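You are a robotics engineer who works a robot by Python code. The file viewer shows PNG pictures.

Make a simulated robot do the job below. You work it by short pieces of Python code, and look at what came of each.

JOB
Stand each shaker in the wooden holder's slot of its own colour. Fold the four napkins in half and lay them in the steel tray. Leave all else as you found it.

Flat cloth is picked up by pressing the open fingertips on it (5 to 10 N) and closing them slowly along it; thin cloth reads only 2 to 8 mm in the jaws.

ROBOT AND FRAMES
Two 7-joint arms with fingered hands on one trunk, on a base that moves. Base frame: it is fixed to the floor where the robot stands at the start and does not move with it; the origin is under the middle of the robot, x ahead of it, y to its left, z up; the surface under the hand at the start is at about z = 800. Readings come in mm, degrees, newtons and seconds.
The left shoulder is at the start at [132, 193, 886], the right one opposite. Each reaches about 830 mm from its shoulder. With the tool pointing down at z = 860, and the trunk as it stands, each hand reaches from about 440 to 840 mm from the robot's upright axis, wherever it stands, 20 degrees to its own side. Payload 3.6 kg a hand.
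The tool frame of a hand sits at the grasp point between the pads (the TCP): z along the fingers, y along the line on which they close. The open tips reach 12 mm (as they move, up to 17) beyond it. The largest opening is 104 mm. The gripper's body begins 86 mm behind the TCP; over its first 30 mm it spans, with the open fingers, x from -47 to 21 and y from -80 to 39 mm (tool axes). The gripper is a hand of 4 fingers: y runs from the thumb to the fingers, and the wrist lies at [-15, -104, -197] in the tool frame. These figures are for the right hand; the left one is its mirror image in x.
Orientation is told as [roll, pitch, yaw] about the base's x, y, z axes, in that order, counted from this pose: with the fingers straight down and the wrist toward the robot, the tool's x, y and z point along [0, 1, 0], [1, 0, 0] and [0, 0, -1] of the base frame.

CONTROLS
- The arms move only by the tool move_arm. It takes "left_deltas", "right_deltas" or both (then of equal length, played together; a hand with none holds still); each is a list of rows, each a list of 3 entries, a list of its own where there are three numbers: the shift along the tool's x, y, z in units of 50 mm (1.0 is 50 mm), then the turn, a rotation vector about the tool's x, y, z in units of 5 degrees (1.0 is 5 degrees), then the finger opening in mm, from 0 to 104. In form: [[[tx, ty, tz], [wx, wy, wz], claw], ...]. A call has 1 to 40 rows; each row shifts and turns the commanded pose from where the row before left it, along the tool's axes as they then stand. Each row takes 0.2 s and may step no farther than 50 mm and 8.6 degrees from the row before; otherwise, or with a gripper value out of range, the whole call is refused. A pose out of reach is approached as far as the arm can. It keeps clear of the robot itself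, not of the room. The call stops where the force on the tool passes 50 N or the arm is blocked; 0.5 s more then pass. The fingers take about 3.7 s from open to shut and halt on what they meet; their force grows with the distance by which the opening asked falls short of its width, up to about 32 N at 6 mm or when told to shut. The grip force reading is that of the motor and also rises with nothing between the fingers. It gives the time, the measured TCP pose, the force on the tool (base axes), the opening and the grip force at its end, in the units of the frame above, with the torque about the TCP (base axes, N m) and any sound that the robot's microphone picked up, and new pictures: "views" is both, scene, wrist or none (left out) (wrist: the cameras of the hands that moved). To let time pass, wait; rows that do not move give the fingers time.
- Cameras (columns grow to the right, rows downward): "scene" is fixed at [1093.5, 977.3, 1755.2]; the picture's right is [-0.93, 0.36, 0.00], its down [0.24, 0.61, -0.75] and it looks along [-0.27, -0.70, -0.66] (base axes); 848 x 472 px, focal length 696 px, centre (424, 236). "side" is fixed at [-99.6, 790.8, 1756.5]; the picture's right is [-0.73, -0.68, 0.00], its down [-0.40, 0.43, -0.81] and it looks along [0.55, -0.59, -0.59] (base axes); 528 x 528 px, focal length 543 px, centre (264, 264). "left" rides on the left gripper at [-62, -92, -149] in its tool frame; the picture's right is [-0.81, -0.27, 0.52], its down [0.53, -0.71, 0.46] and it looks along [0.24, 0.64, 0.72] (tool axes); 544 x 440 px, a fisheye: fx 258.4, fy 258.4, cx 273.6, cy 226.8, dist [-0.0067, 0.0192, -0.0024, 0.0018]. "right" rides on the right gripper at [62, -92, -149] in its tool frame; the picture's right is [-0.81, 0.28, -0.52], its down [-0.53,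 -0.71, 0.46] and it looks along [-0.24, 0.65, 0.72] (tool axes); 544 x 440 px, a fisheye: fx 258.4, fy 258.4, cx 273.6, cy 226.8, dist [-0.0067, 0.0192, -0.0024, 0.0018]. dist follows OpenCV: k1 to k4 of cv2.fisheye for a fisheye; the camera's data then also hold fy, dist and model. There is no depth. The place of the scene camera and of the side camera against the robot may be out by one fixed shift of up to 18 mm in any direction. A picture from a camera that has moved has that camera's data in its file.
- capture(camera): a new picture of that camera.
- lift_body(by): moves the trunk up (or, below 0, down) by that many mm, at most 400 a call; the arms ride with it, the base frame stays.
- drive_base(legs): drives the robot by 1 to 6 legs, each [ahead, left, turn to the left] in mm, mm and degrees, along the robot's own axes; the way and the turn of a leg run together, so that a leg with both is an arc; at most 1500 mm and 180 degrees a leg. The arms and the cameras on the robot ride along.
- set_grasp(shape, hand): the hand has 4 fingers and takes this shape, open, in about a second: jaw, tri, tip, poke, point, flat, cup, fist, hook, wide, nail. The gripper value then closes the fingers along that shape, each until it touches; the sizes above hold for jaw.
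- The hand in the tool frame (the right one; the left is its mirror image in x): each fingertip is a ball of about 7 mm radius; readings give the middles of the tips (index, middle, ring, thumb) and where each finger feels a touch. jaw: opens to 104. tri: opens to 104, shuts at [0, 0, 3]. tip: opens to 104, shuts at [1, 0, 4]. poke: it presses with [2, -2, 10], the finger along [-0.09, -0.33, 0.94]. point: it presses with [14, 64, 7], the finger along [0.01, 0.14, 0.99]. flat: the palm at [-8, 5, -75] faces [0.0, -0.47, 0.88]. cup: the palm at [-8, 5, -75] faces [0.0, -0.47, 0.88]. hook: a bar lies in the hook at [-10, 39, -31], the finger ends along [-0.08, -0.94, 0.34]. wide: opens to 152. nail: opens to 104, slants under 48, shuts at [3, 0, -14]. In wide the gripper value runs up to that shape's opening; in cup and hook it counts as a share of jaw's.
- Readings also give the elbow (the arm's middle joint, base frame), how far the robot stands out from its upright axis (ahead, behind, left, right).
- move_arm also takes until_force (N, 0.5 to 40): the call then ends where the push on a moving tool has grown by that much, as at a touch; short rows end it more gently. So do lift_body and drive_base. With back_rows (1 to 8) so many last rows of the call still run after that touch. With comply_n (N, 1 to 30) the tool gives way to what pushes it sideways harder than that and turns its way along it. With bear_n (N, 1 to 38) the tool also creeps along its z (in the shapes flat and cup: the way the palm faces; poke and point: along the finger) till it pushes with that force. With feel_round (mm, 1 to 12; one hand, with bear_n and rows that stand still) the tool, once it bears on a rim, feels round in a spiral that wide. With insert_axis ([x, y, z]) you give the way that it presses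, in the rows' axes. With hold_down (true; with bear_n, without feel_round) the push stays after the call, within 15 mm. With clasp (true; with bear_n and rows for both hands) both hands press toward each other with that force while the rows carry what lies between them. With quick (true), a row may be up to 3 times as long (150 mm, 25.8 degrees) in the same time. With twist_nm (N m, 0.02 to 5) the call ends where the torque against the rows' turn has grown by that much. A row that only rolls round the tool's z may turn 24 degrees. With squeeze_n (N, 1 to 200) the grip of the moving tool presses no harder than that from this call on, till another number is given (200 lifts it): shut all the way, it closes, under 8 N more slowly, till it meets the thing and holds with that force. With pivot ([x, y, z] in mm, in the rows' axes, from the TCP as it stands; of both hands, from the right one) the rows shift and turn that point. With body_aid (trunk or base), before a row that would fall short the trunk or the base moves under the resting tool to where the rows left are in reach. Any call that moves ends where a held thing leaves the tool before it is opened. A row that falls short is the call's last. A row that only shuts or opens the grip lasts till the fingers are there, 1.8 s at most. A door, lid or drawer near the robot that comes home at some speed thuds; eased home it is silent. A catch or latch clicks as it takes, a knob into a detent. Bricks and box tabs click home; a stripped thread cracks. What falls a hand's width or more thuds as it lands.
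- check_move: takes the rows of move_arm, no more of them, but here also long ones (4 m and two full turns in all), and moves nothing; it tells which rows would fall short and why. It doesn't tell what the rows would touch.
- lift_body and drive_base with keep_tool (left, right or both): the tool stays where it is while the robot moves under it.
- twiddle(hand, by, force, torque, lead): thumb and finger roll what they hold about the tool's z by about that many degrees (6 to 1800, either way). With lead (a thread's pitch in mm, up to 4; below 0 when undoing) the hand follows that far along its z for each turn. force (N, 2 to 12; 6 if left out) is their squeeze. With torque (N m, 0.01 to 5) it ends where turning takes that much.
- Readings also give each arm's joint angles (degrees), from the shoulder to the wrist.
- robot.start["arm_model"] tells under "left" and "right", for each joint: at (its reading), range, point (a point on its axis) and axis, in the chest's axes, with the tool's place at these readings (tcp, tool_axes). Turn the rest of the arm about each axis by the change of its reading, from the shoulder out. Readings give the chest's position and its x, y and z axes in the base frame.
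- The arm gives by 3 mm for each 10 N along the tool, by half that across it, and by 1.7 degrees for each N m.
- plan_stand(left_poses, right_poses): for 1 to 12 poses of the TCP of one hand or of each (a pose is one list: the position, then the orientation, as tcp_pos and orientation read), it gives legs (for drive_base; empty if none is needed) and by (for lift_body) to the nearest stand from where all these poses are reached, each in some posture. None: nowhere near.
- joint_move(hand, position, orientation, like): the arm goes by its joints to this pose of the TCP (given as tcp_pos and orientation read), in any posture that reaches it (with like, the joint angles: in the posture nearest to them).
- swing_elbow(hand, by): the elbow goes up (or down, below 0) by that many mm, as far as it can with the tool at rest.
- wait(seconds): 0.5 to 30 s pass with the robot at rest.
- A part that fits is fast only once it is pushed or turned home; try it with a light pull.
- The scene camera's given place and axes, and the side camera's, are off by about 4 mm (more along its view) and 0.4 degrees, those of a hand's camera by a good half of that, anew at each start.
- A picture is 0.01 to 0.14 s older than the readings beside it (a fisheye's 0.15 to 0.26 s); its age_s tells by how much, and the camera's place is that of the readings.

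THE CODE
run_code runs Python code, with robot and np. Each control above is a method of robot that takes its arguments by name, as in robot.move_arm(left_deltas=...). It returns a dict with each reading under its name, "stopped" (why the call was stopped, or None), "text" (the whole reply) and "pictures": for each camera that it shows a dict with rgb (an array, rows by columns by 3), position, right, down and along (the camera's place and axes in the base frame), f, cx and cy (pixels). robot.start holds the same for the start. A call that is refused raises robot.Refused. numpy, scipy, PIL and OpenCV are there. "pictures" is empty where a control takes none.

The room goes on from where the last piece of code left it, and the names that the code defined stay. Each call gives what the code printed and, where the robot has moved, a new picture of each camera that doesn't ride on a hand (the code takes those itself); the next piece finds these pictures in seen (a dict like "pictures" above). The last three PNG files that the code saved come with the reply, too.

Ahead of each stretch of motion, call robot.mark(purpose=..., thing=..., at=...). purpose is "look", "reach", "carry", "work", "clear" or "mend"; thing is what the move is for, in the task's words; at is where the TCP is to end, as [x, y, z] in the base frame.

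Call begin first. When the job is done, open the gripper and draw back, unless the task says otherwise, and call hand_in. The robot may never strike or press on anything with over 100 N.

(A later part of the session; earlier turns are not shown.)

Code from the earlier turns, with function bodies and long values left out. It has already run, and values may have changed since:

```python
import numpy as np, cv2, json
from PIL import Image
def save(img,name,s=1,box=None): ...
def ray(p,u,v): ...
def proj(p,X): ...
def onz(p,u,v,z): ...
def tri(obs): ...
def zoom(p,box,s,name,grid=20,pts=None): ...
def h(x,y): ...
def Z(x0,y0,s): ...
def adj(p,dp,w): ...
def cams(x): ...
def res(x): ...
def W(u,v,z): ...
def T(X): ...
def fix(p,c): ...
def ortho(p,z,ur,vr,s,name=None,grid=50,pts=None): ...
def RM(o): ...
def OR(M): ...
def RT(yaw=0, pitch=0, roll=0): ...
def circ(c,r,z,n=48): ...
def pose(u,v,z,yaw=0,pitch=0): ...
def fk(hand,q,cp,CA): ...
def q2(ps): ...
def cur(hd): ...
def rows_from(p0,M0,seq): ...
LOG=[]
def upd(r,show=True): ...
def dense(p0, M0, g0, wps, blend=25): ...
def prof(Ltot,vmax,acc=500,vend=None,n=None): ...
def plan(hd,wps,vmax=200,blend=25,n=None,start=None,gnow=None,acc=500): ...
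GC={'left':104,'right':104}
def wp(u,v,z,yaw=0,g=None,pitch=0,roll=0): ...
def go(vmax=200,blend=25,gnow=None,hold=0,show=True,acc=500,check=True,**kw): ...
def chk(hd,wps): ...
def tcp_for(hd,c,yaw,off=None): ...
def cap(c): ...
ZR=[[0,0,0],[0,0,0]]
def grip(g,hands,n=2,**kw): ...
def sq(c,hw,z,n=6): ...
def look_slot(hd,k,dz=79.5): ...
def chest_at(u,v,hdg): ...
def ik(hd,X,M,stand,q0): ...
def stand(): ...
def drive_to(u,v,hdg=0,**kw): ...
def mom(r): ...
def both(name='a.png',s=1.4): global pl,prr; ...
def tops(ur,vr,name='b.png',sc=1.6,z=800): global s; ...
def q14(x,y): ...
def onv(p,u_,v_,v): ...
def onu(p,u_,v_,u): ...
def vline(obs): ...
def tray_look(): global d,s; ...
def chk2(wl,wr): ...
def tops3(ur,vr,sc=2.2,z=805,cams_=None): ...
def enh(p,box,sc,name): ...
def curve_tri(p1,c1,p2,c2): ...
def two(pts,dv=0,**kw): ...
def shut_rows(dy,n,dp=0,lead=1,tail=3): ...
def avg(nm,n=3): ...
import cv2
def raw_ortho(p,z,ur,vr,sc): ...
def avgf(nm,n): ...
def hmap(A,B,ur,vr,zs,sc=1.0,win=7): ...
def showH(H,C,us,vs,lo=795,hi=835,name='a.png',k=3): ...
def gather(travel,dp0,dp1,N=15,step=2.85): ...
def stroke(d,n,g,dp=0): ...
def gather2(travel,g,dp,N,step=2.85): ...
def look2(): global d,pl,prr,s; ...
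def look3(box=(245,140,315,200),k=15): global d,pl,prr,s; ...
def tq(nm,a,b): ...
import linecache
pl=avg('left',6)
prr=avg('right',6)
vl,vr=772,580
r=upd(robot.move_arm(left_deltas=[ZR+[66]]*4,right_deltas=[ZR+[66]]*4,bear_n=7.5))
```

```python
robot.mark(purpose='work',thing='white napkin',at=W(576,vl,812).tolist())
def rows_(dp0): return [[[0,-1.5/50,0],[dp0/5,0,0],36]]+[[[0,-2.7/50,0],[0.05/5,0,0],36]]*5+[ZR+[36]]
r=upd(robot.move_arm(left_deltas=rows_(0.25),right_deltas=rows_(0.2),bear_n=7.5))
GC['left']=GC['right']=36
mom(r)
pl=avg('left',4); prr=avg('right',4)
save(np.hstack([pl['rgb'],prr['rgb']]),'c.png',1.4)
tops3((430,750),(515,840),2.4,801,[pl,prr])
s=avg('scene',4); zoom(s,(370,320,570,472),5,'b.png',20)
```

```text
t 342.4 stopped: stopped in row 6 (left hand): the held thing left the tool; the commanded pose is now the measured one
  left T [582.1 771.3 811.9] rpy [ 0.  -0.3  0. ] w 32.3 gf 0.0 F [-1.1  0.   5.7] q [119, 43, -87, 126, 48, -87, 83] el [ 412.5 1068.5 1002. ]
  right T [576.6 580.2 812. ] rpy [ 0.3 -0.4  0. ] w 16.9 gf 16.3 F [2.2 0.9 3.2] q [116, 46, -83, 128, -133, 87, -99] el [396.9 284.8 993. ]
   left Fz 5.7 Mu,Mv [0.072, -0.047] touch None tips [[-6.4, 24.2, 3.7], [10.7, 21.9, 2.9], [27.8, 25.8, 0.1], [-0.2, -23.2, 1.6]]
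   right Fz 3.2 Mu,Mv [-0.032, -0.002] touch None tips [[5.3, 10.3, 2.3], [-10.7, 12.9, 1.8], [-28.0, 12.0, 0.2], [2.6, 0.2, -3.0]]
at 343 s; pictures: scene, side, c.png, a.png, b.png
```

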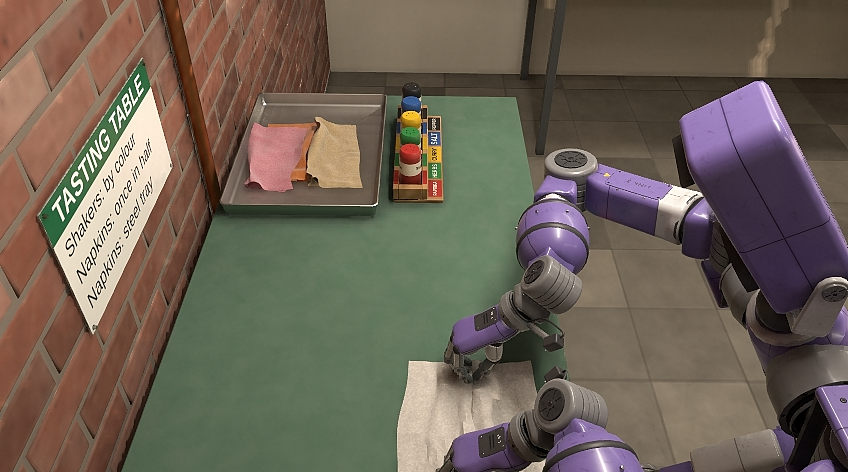

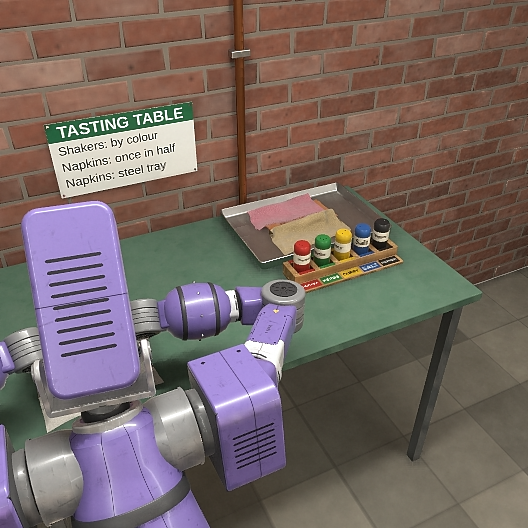

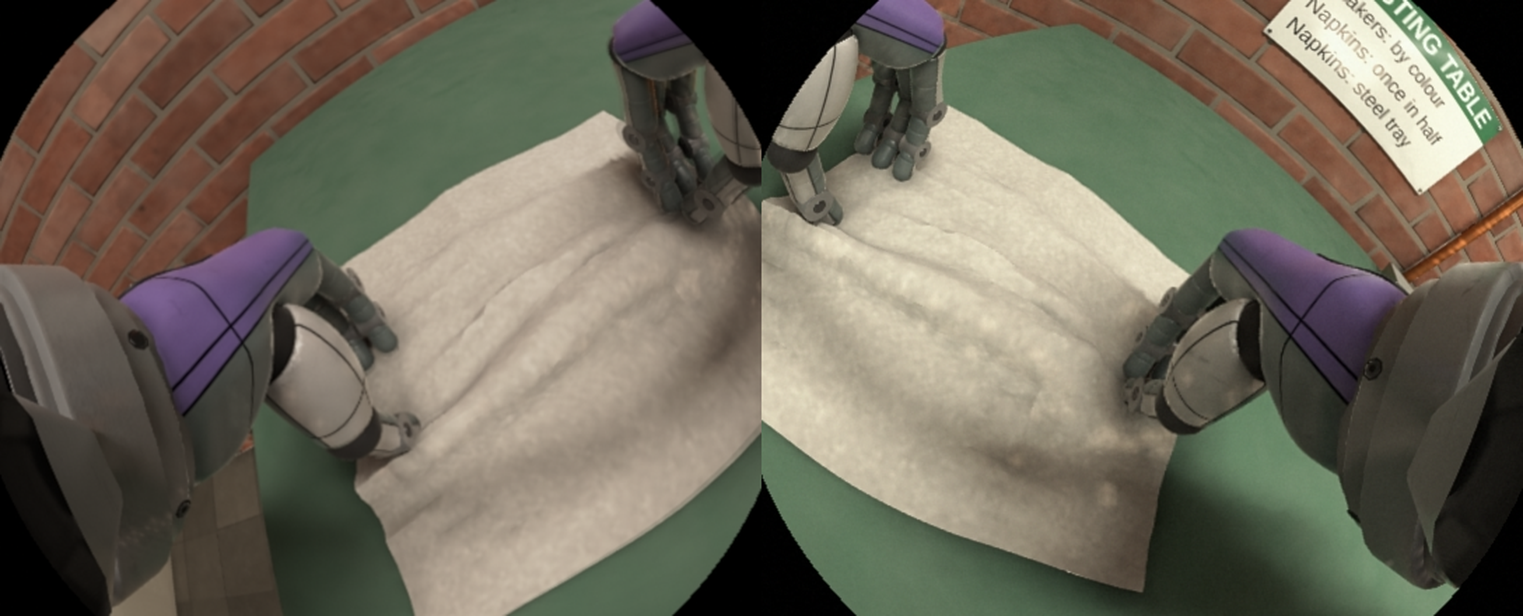

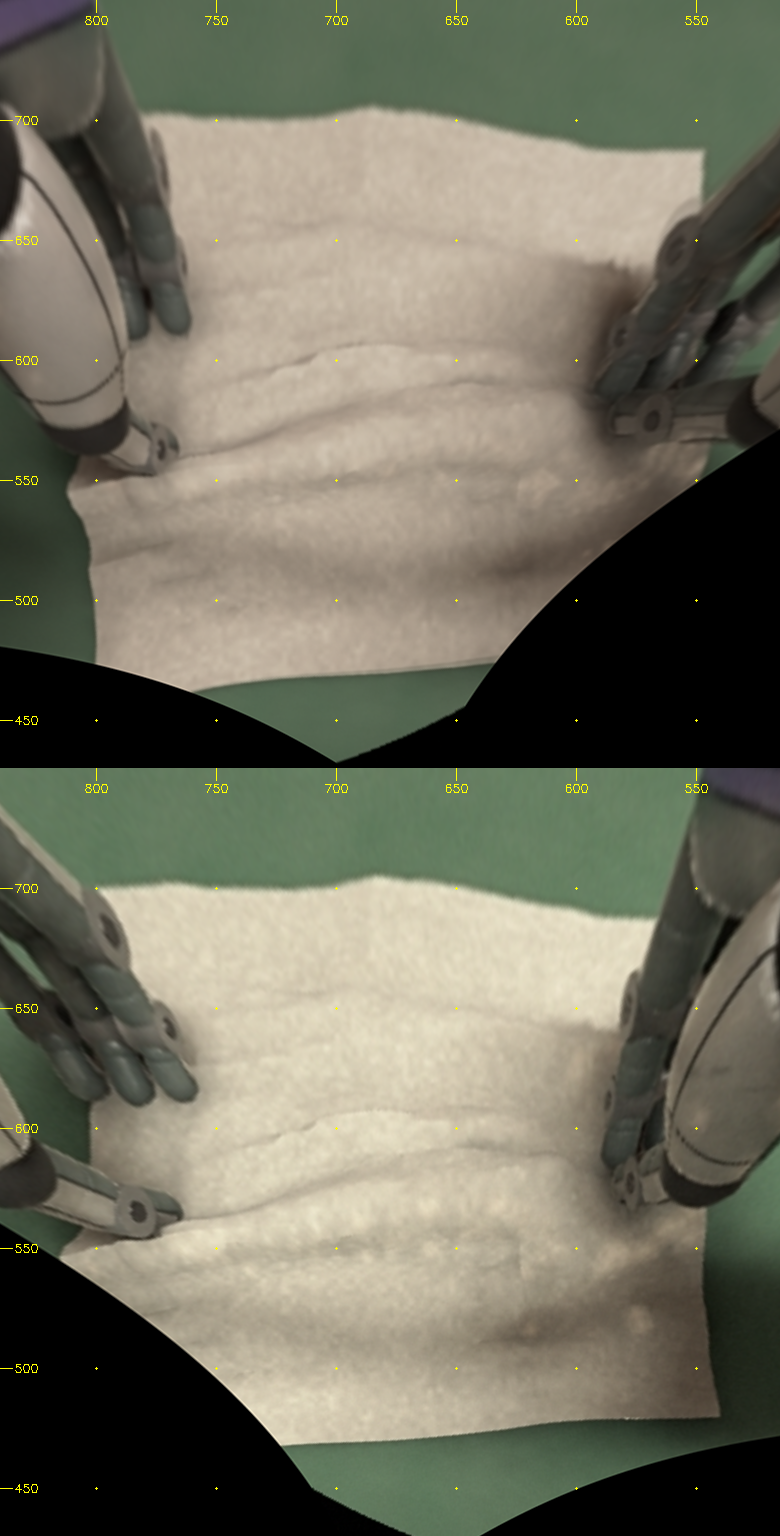

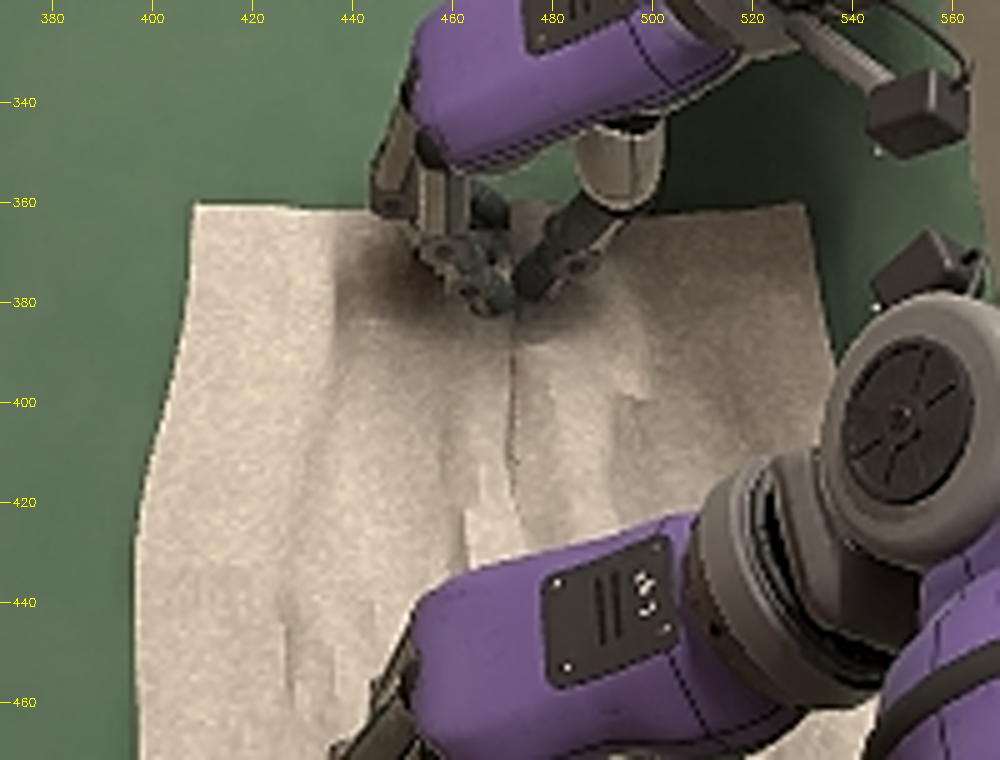

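```python
A=avgf('left',8);B=avgf('right',8)
def showh(A,B,ur,vr,name='a.png',zs=np.arange(796,836,1.0),sc=1.5,win=4,zmax=830):
    H,C,us,vs=hmap(A,B,ur,vr,zs,sc,win)
    im=cv2.applyColorMap(np.clip((H-798)/(zmax-798)*255,0,255).astype(np.uint8),cv2.COLORMAP_TURBO)[...,::-1].copy()
    im[C<0.45]=60
    k=3/sc; im=cv2.resize(im,None,fx=k,fy=k,interpolation=cv2.INTER_NEAREST)
    for u in range(int(np.ceil(ur[0]/25))*25,ur[1],25):
        Y=int((ur[1]-u)*3); cv2.putText(im,str(u),(2,Y+4),0,.4,(255,255,255),1)
        for v in range(int(np.ceil(vr[0]/50))*50,vr[1],50): cv2.circle(im,(int((vr[1]-v)*3),Y),1,(255,255,255),-1)
    for v in range(int(np.ceil(vr[0]/50))*50,vr[1],50): cv2.putText(im,str(v),(int((vr[1]-v)*3)-12,12),0,.4,(255,255,255),1)
    Image.fromarray(im).save(name); return H,C,us,vs
H,C,us,vs=showh(A,B,(450,720),(530,830))
for v in (745,715,680,645,615):
    j=np.argmin(abs(vs-v)); print(v,[(int(u),int(H[np.argmin(abs(us-u)),j]-800)) for u in range(500,660,10)])
zoom(avg('right',6),(200,200,340,340),7,'b.png',20); zoom(avg('left',6),(420,80,544,204),8,'c.png',20)
```

```text
745 [(500, 14), (510, -4), (520, -2), (530, -2), (540, 2), (550, 9), (560, 6), (570, 0), (580, -4), (590, -4), (600, -4), (610, -4), (620, -4), (630, -2), (640, -2), (650, -1)]
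715 [(500, -3), (510, 31), (520, -2), (530, -2), (540, -3), (550, 8), (560, 9), (570, 4), (580, 0), (590, -1), (600, 0), (610, -2), (620, -4), (630, -2), (640, -1), (650, -1)]
680 [(500, -3), (510, -3), (520, -2), (530, -4), (540, -4), (550, 7), (560, 22), (570, 10), (580, 4), (590, 3), (600, 4), (610, -1), (620, -4), (630, -4), (640, -2), (650, -2)]
645 [(500, -1), (510, -1), (520, -1), (530, -3), (540, -4), (550, -4), (560, -2), (570, 13), (580, 11), (590, 7), (600, 5), (610, 0), (620, -4), (630, -4), (640, -1), (650, 30)]
615 [(500, 35), (510, 35), (520, -4), (530, -4), (540, 29), (550, 24), (560, 21), (570, 15), (580, 10), (590, 2), (600, -4), (610, 35), (620, -4), (630, -3), (640, 33), (650, 25)]
at 343 s; pictures: a.png, b.png, c.png
```

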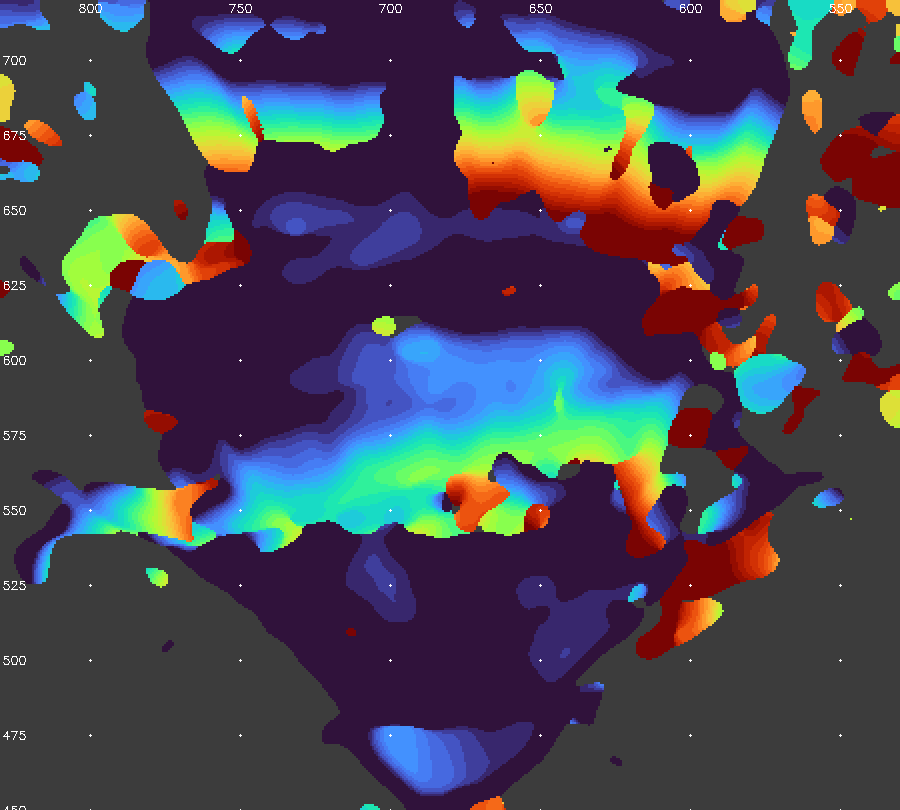

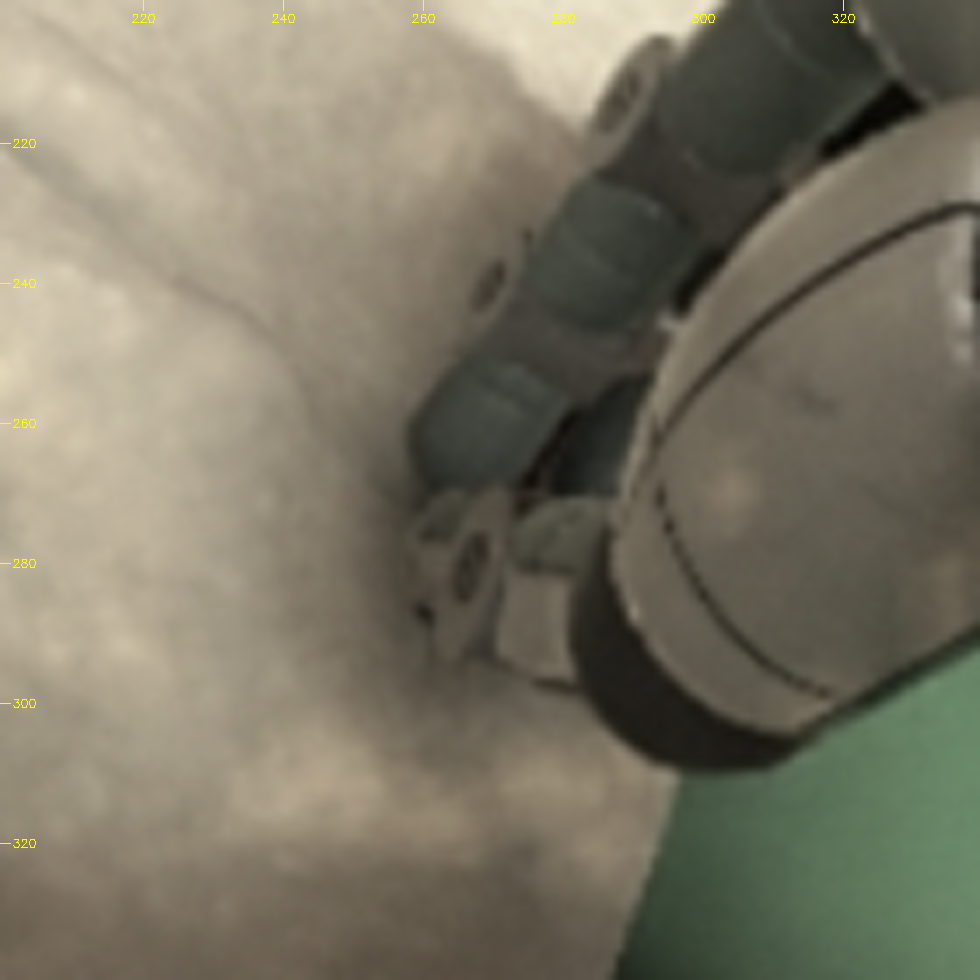

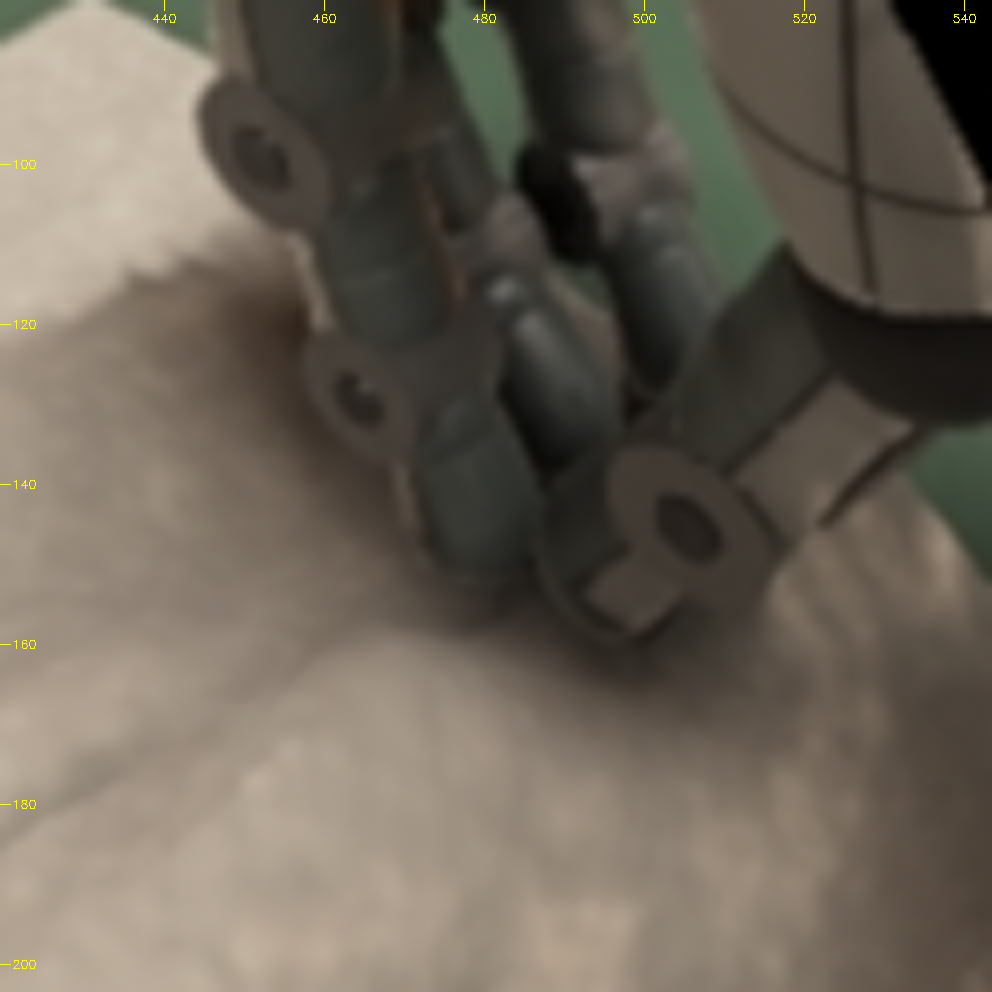

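```python
robot.mark(purpose='mend',thing='white napkin',at=W(570,vl,842).tolist())
GC['left']=34; GC['right']=18
r=go(left=[wp(582,vl,836,0,36,0),wp(572,vl,844,0,66,2)],right=[wp(577,vr,838,0,36,0),wp(562,vr,846,0,60,0)],vmax=60,blend=4,hold=2)
A=avgf('left',8);B=avgf('right',8); pl,prr=A,B
H,C,us,vs=showh(A,B,(450,720),(530,830),'b.png')
tops3((430,750),(515,840),2.4,801,[pl,prr])
s=avg('scene',8); zoom(s,(390,320,570,472),6,'c.png',20)
for v in (790,770,745,715,680,645,615,590,565):
    j=np.argmin(abs(vs-v)); print(v,[(int(u),int(H[np.argmin(abs(us-u)),j]-796)) for u in range(520,630,10)])
```

```text
t 345.0 stopped: None
  left T [572.3 771.6 842.2] rpy [0.  2.1 0. ] w 66.1 gf 0.0 F [ 0.7 -0.4  0. ] q [122, 43, -83, 127, 55, -91, 82] el [ 413.8 1067.9 1017. ]
  right T [561.5 579.5 844. ] rpy [0.  0.1 0. ] w 57.6 gf 0.1 F [-0.2  0.3  0. ] q [119, 47, -80, 131, -127, 92, -99] el [ 397.6  282.9 1008. ]
790 [(520, 0), (530, 8), (540, 13), (550, 39), (560, 37), (570, 11), (580, 10), (590, 3), (600, 1), (610, 0), (620, 0)]
770 [(520, 1), (530, 1), (540, 35), (550, 23), (560, 18), (570, 12), (580, 8), (590, 2), (600, 1), (610, 0), (620, 0)]
745 [(520, 2), (530, 1), (540, 13), (550, 23), (560, 17), (570, 13), (580, 5), (590, 1), (600, 0), (610, 0), (620, 1)]
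715 [(520, 1), (530, 1), (540, 2), (550, 14), (560, 16), (570, 11), (580, 7), (590, 3), (600, 1), (610, 0), (620, 3)]
680 [(520, 1), (530, 0), (540, 1), (550, 7), (560, 21), (570, 15), (580, 10), (590, 7), (600, 7), (610, 0), (620, 0)]
645 [(520, 1), (530, 0), (540, 2), (550, 9), (560, 20), (570, 24), (580, 18), (590, 7), (600, 5), (610, 1), (620, 0)]
615 [(520, 0), (530, 0), (540, 0), (550, 6), (560, 39), (570, 24), (580, 19), (590, 12), (600, 4), (610, 0), (620, 0)]
590 [(520, 0), (530, 0), (540, 39), (550, 7), (560, 19), (570, 19), (580, 19), (590, 15), (600, 32), (610, 39), (620, 38)]
565 [(520, 1), (530, 0), (540, 36), (550, 35), (560, 33), (570, 19), (580, 12), (590, 9), (600, 0), (610, 1), (620, 39)]
at 345 s; pictures: scene, side, b.png, a.png, c.png
```

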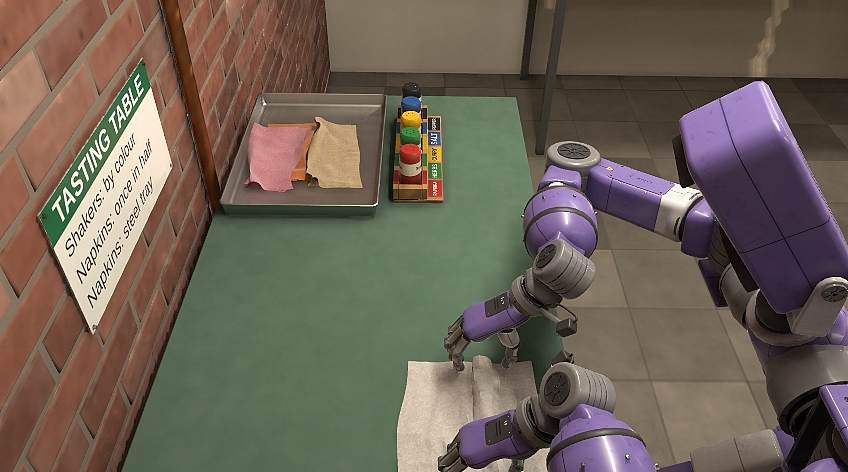

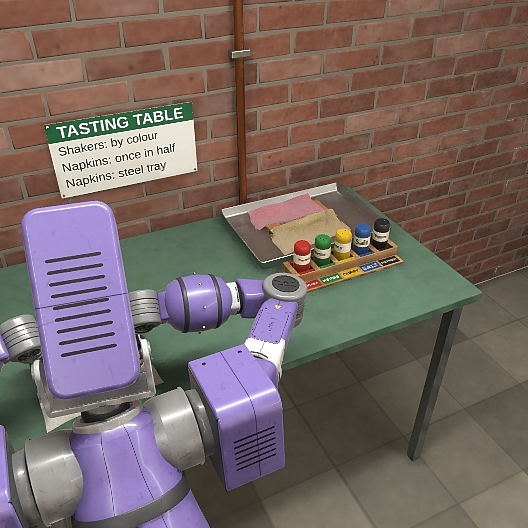

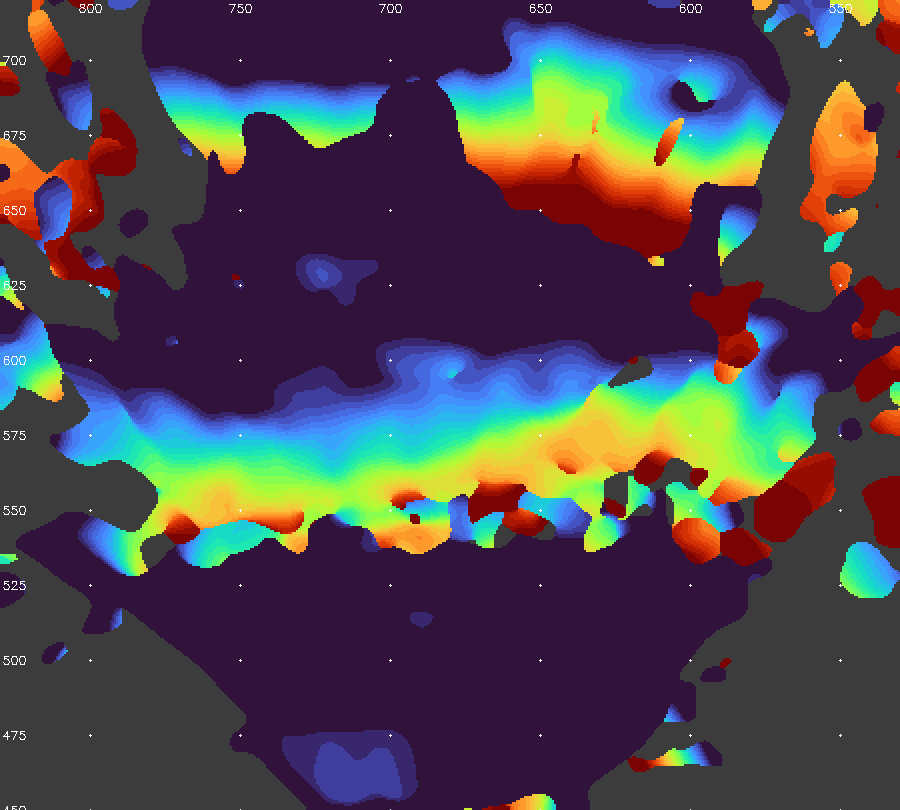

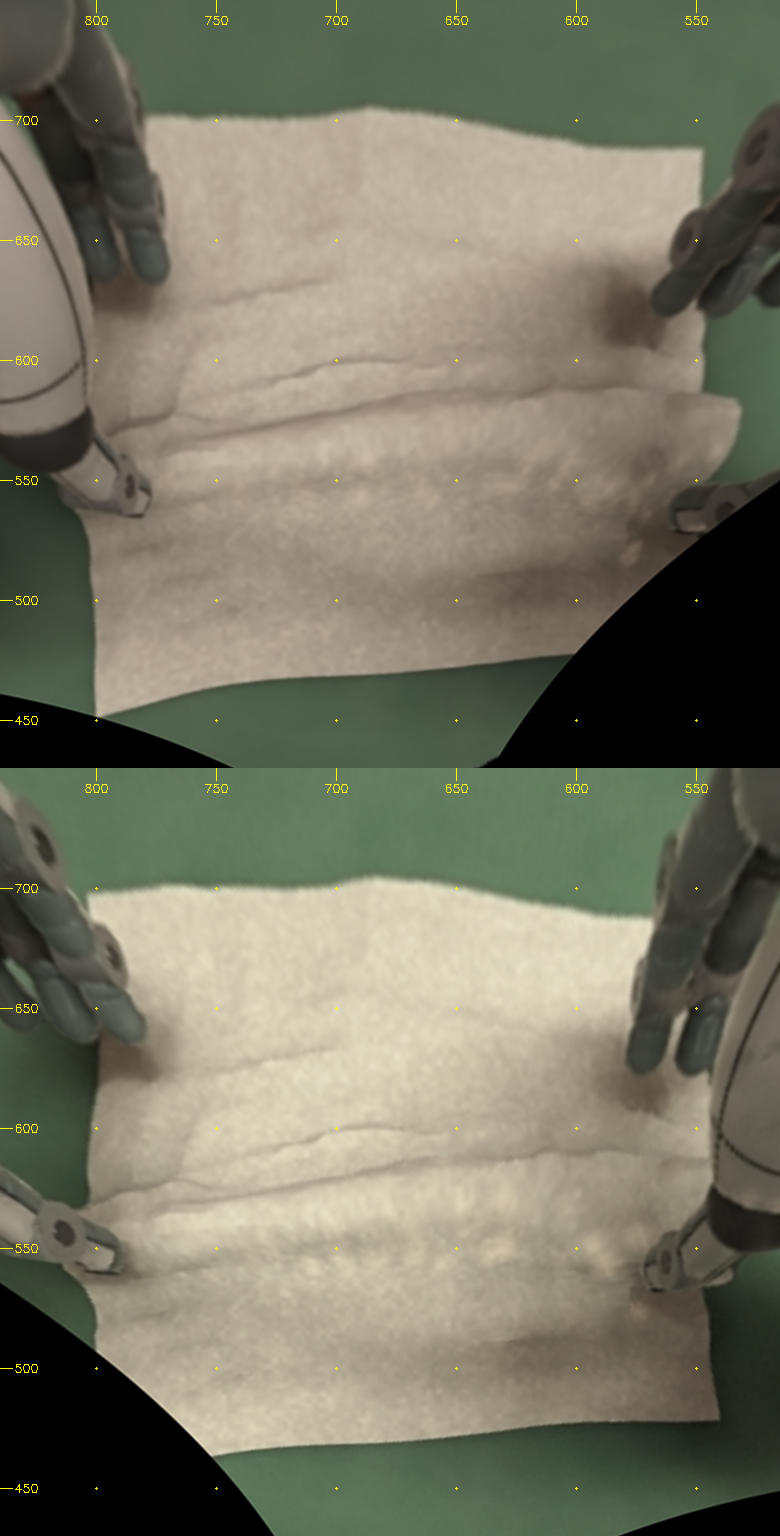

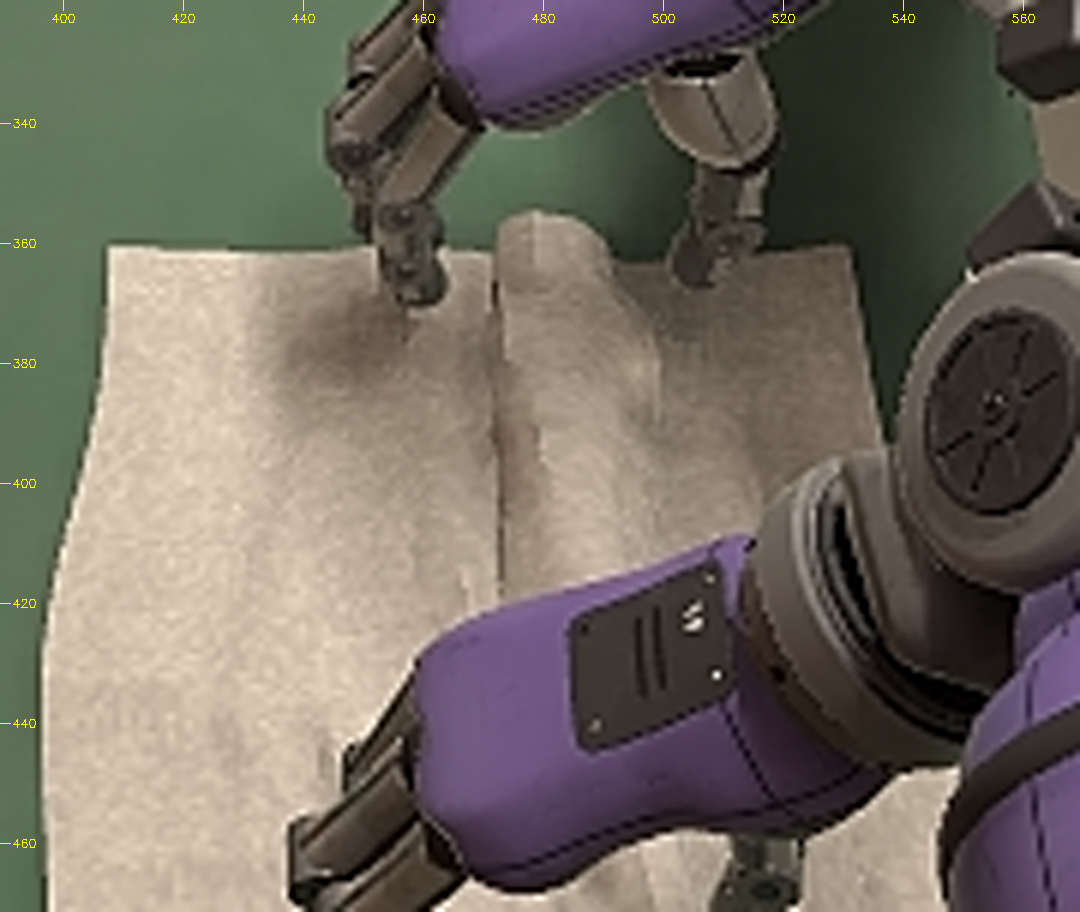

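```python
robot.mark(purpose='work',thing='white napkin',at=W(580,vl,813).tolist())
def lp(th,zc=809.5,uf=617,g=60): 
    t=np.radians(th); return wp(uf-37.5*np.cos(t)+3.8*np.sin(t),vl,zc+37.5*np.sin(t)+3.8*np.cos(t),0,g,th)
r=go(left=[lp(14,824),lp(16,809.8)],right=[wp(571,vr,842,0,58,0),wp(573,vr,829.5,0,58,0)],vmax=50,blend=5)
mom(r)
r=go(left=[lp(11),lp(5),lp(-0.2)],right=[wp(581,vr,828,0,43,0),wp(586,vr,822,0,34,0),wp(588.5,vr,815,0,28,0)],vmax=16,blend=3)
mom(r)
def wl():
    global A,B,pl,prr,s
    A=avgf('left',8);B=avgf('right',8); pl,prr=A,B
    tops3((430,750),(515,840),2.4,801,[pl,prr])
    save(np.hstack([pl['rgb'],prr['rgb']]),'b.png',1.4)
    s=avg('scene',8); zoom(s,(390,320,570,472),6,'c.png',20)
wl()
```

```text
t 347.2 stopped: None
  left T [582.1 772.3 823.8] rpy [-0.1 15.8 -0.1] w 61.2 gf 0.0 F [ 0.4 -0.5 -0.2] q [122, 40, -83, 113, 68, -89, 72] el [ 424.6 1053.9 1015. ]
  right T [573.2 580.8 830.2] rpy [0.  0.1 0. ] w 57.6 gf 0.1 F [-0.4  0.1 -0.4] q [118, 46, -81, 129, -130, 90, -100] el [ 399.7  285.9 1001. ]
   left Fz -0.2 Mu,Mv [0.067, 0.048] touch None tips [[-6.2, 36.6, 4.0], [10.8, 37.3, 3.8], [27.9, 38.1, 0.0], [-0.8, -38.4, 2.9]]
   right Fz -0.4 Mu,Mv [-0.016, -0.07] touch None tips [[6.2, 36.1, 4.4], [-10.9, 36.1, 4.0], [-27.7, 37.5, 0.1], [-0.5, -37.2, 2.2]]
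t 353.3 stopped: None
  left T [580.  772.7 812.6] rpy [ 0.1  0.2 -0.1] w 61.4 gf 0.0 F [ 0.7 -0.9  0.4] q [118, 44, -86, 126, 48, -88, 82] el [ 411.2 1069.1 1000. ]
  right T [587.8 579.6 814.9] rpy [0.  0.1 0. ] w 28.3 gf 0.0 F [-0.1 -0.  -0.1] q [116, 46, -82, 125, -132, 87, -102] el [399.9 288.1 993. ]
   left Fz 0.4 Mu,Mv [0.118, 0.11] touch None tips [[-6.2, 36.6, 4.0], [10.2, 38.0, 4.4], [27.9, 38.1, 0.0], [-0.8, -38.4, 2.9]]
   right Fz -0.1 Mu,Mv [0.013, -0.006] touch None tips [[5.9, 19.8, 4.0], [-10.5, 20.2, 4.3], [-27.6, 21.5, -0.6], [0.4, -23.1, 2.4]]
at 353 s; pictures: scene, side, a.png, b.png, c.png
```

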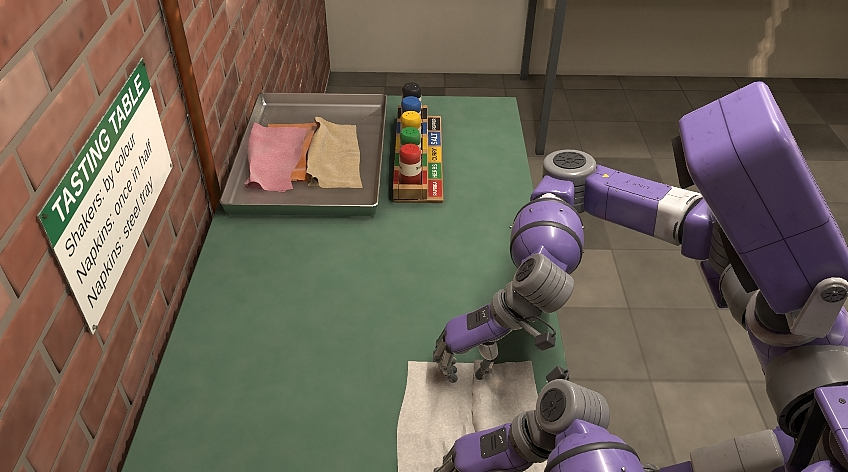

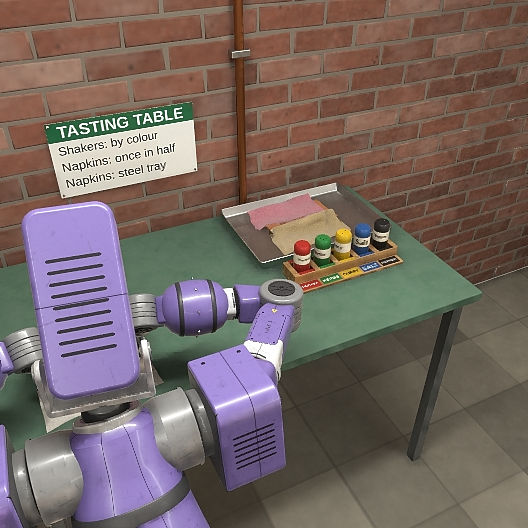

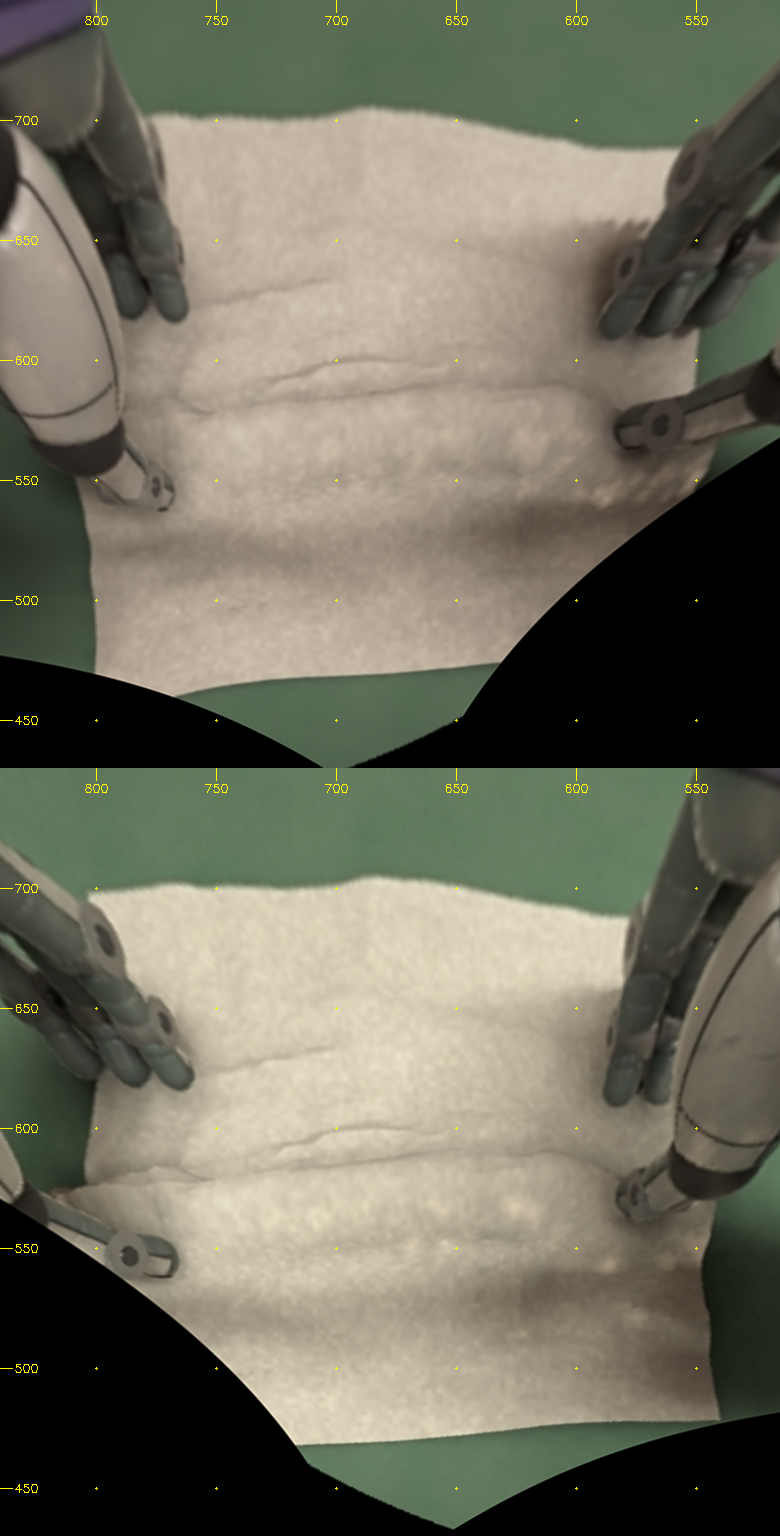

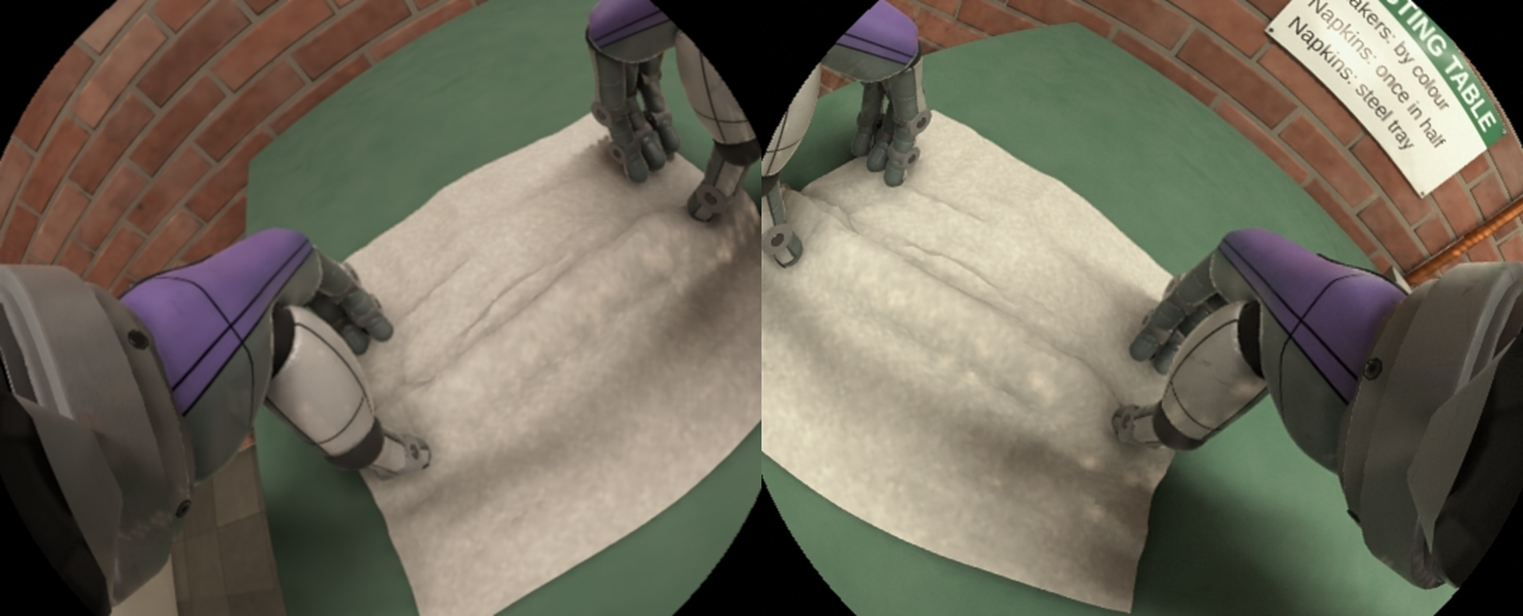

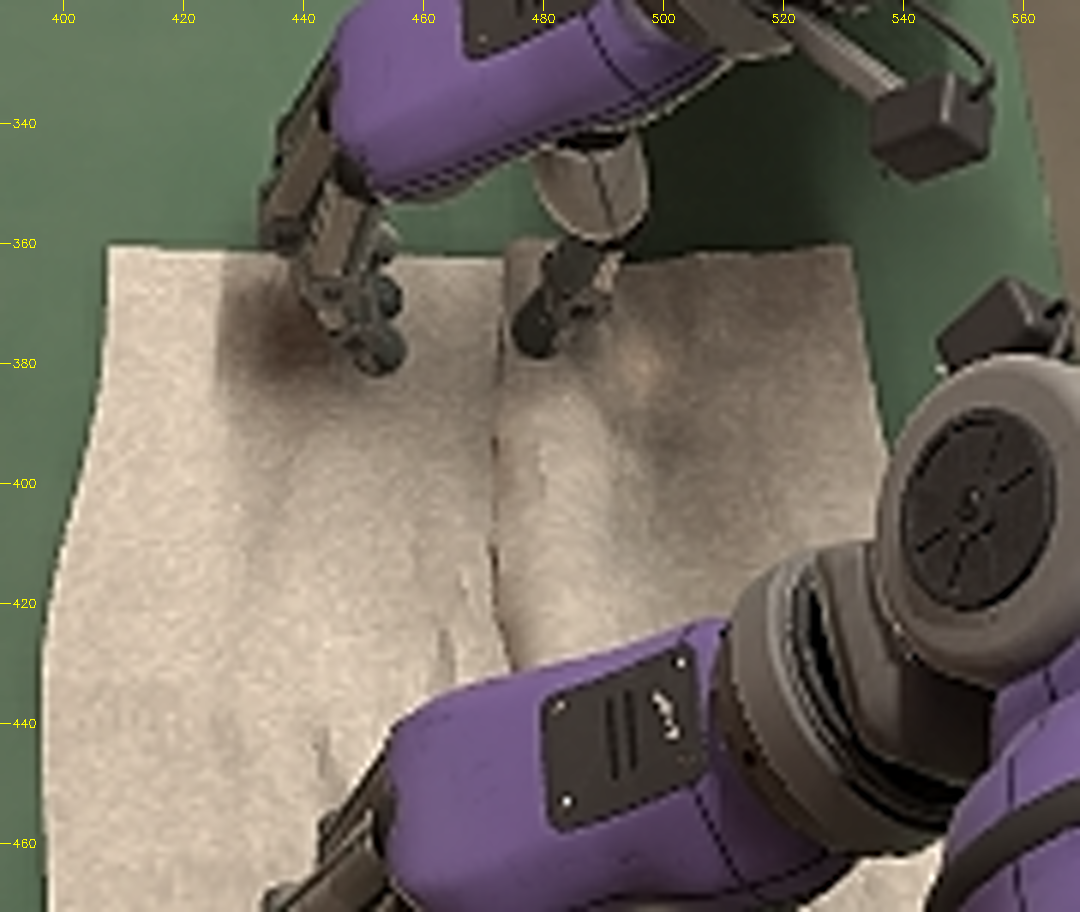

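```python
H,C,us,vs=showh(A,B,(500,660),(530,830),'a.png',win=3)
for v in (790,772,760,745,715,680,645,615,600,590):
    j=np.argmin(abs(vs-v)); print(v,[(int(u),int(H[np.argmin(abs(us-u)),j]-796)) for u in range(530,615,7)])
zoom(prr,(0,90,130,210),8,'b.png',20); zoom(pl,(240,220,380,360),7,'c.png',20)
```

```text
790 [(530, 19), (537, 17), (544, 39), (551, 38), (558, 34), (565, 18), (572, 29), (579, 32), (586, 29), (593, 25), (600, 20), (607, 16), (614, 31)]
772 [(530, 29), (537, 28), (544, 3), (551, 3), (558, 24), (565, 15), (572, 13), (579, 23), (586, 15), (593, 3), (600, 0), (607, 2), (614, 2)]
760 [(530, 20), (537, 0), (544, 0), (551, 4), (558, 12), (565, 14), (572, 13), (579, 7), (586, 4), (593, 3), (600, 1), (607, 0), (614, 0)]
745 [(530, 2), (537, 0), (544, 2), (551, 3), (558, 12), (565, 15), (572, 14), (579, 5), (586, 1), (593, 0), (600, 0), (607, 0), (614, 0)]
715 [(530, 1), (537, 0), (544, 0), (551, 2), (558, 39), (565, 38), (572, 17), (579, 10), (586, 3), (593, 2), (600, 0), (607, 0), (614, 0)]
680 [(530, 0), (537, 0), (544, 0), (551, 16), (558, 13), (565, 36), (572, 19), (579, 17), (586, 7), (593, 3), (600, 2), (607, 0), (614, 0)]
645 [(530, 0), (537, 0), (544, 15), (551, 0), (558, 9), (565, 15), (572, 18), (579, 17), (586, 13), (593, 7), (600, 5), (607, 2), (614, 0)]
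615 [(530, 0), (537, 7), (544, 0), (551, 0), (558, 7), (565, 7), (572, 21), (579, 16), (586, 11), (593, 3), (600, 0), (607, 0), (614, 0)]
600 [(530, 1), (537, 0), (544, 6), (551, 5), (558, 7), (565, 13), (572, 12), (579, 36), (586, 7), (593, 3), (600, 0), (607, 0), (614, 0)]
590 [(530, 0), (537, 0), (544, 2), (551, 9), (558, 7), (565, 4), (572, 36), (579, 33), (586, 27), (593, 0), (600, 6), (607, 0), (614, 1)]
at 353 s; pictures: a.png, b.png, c.png
```

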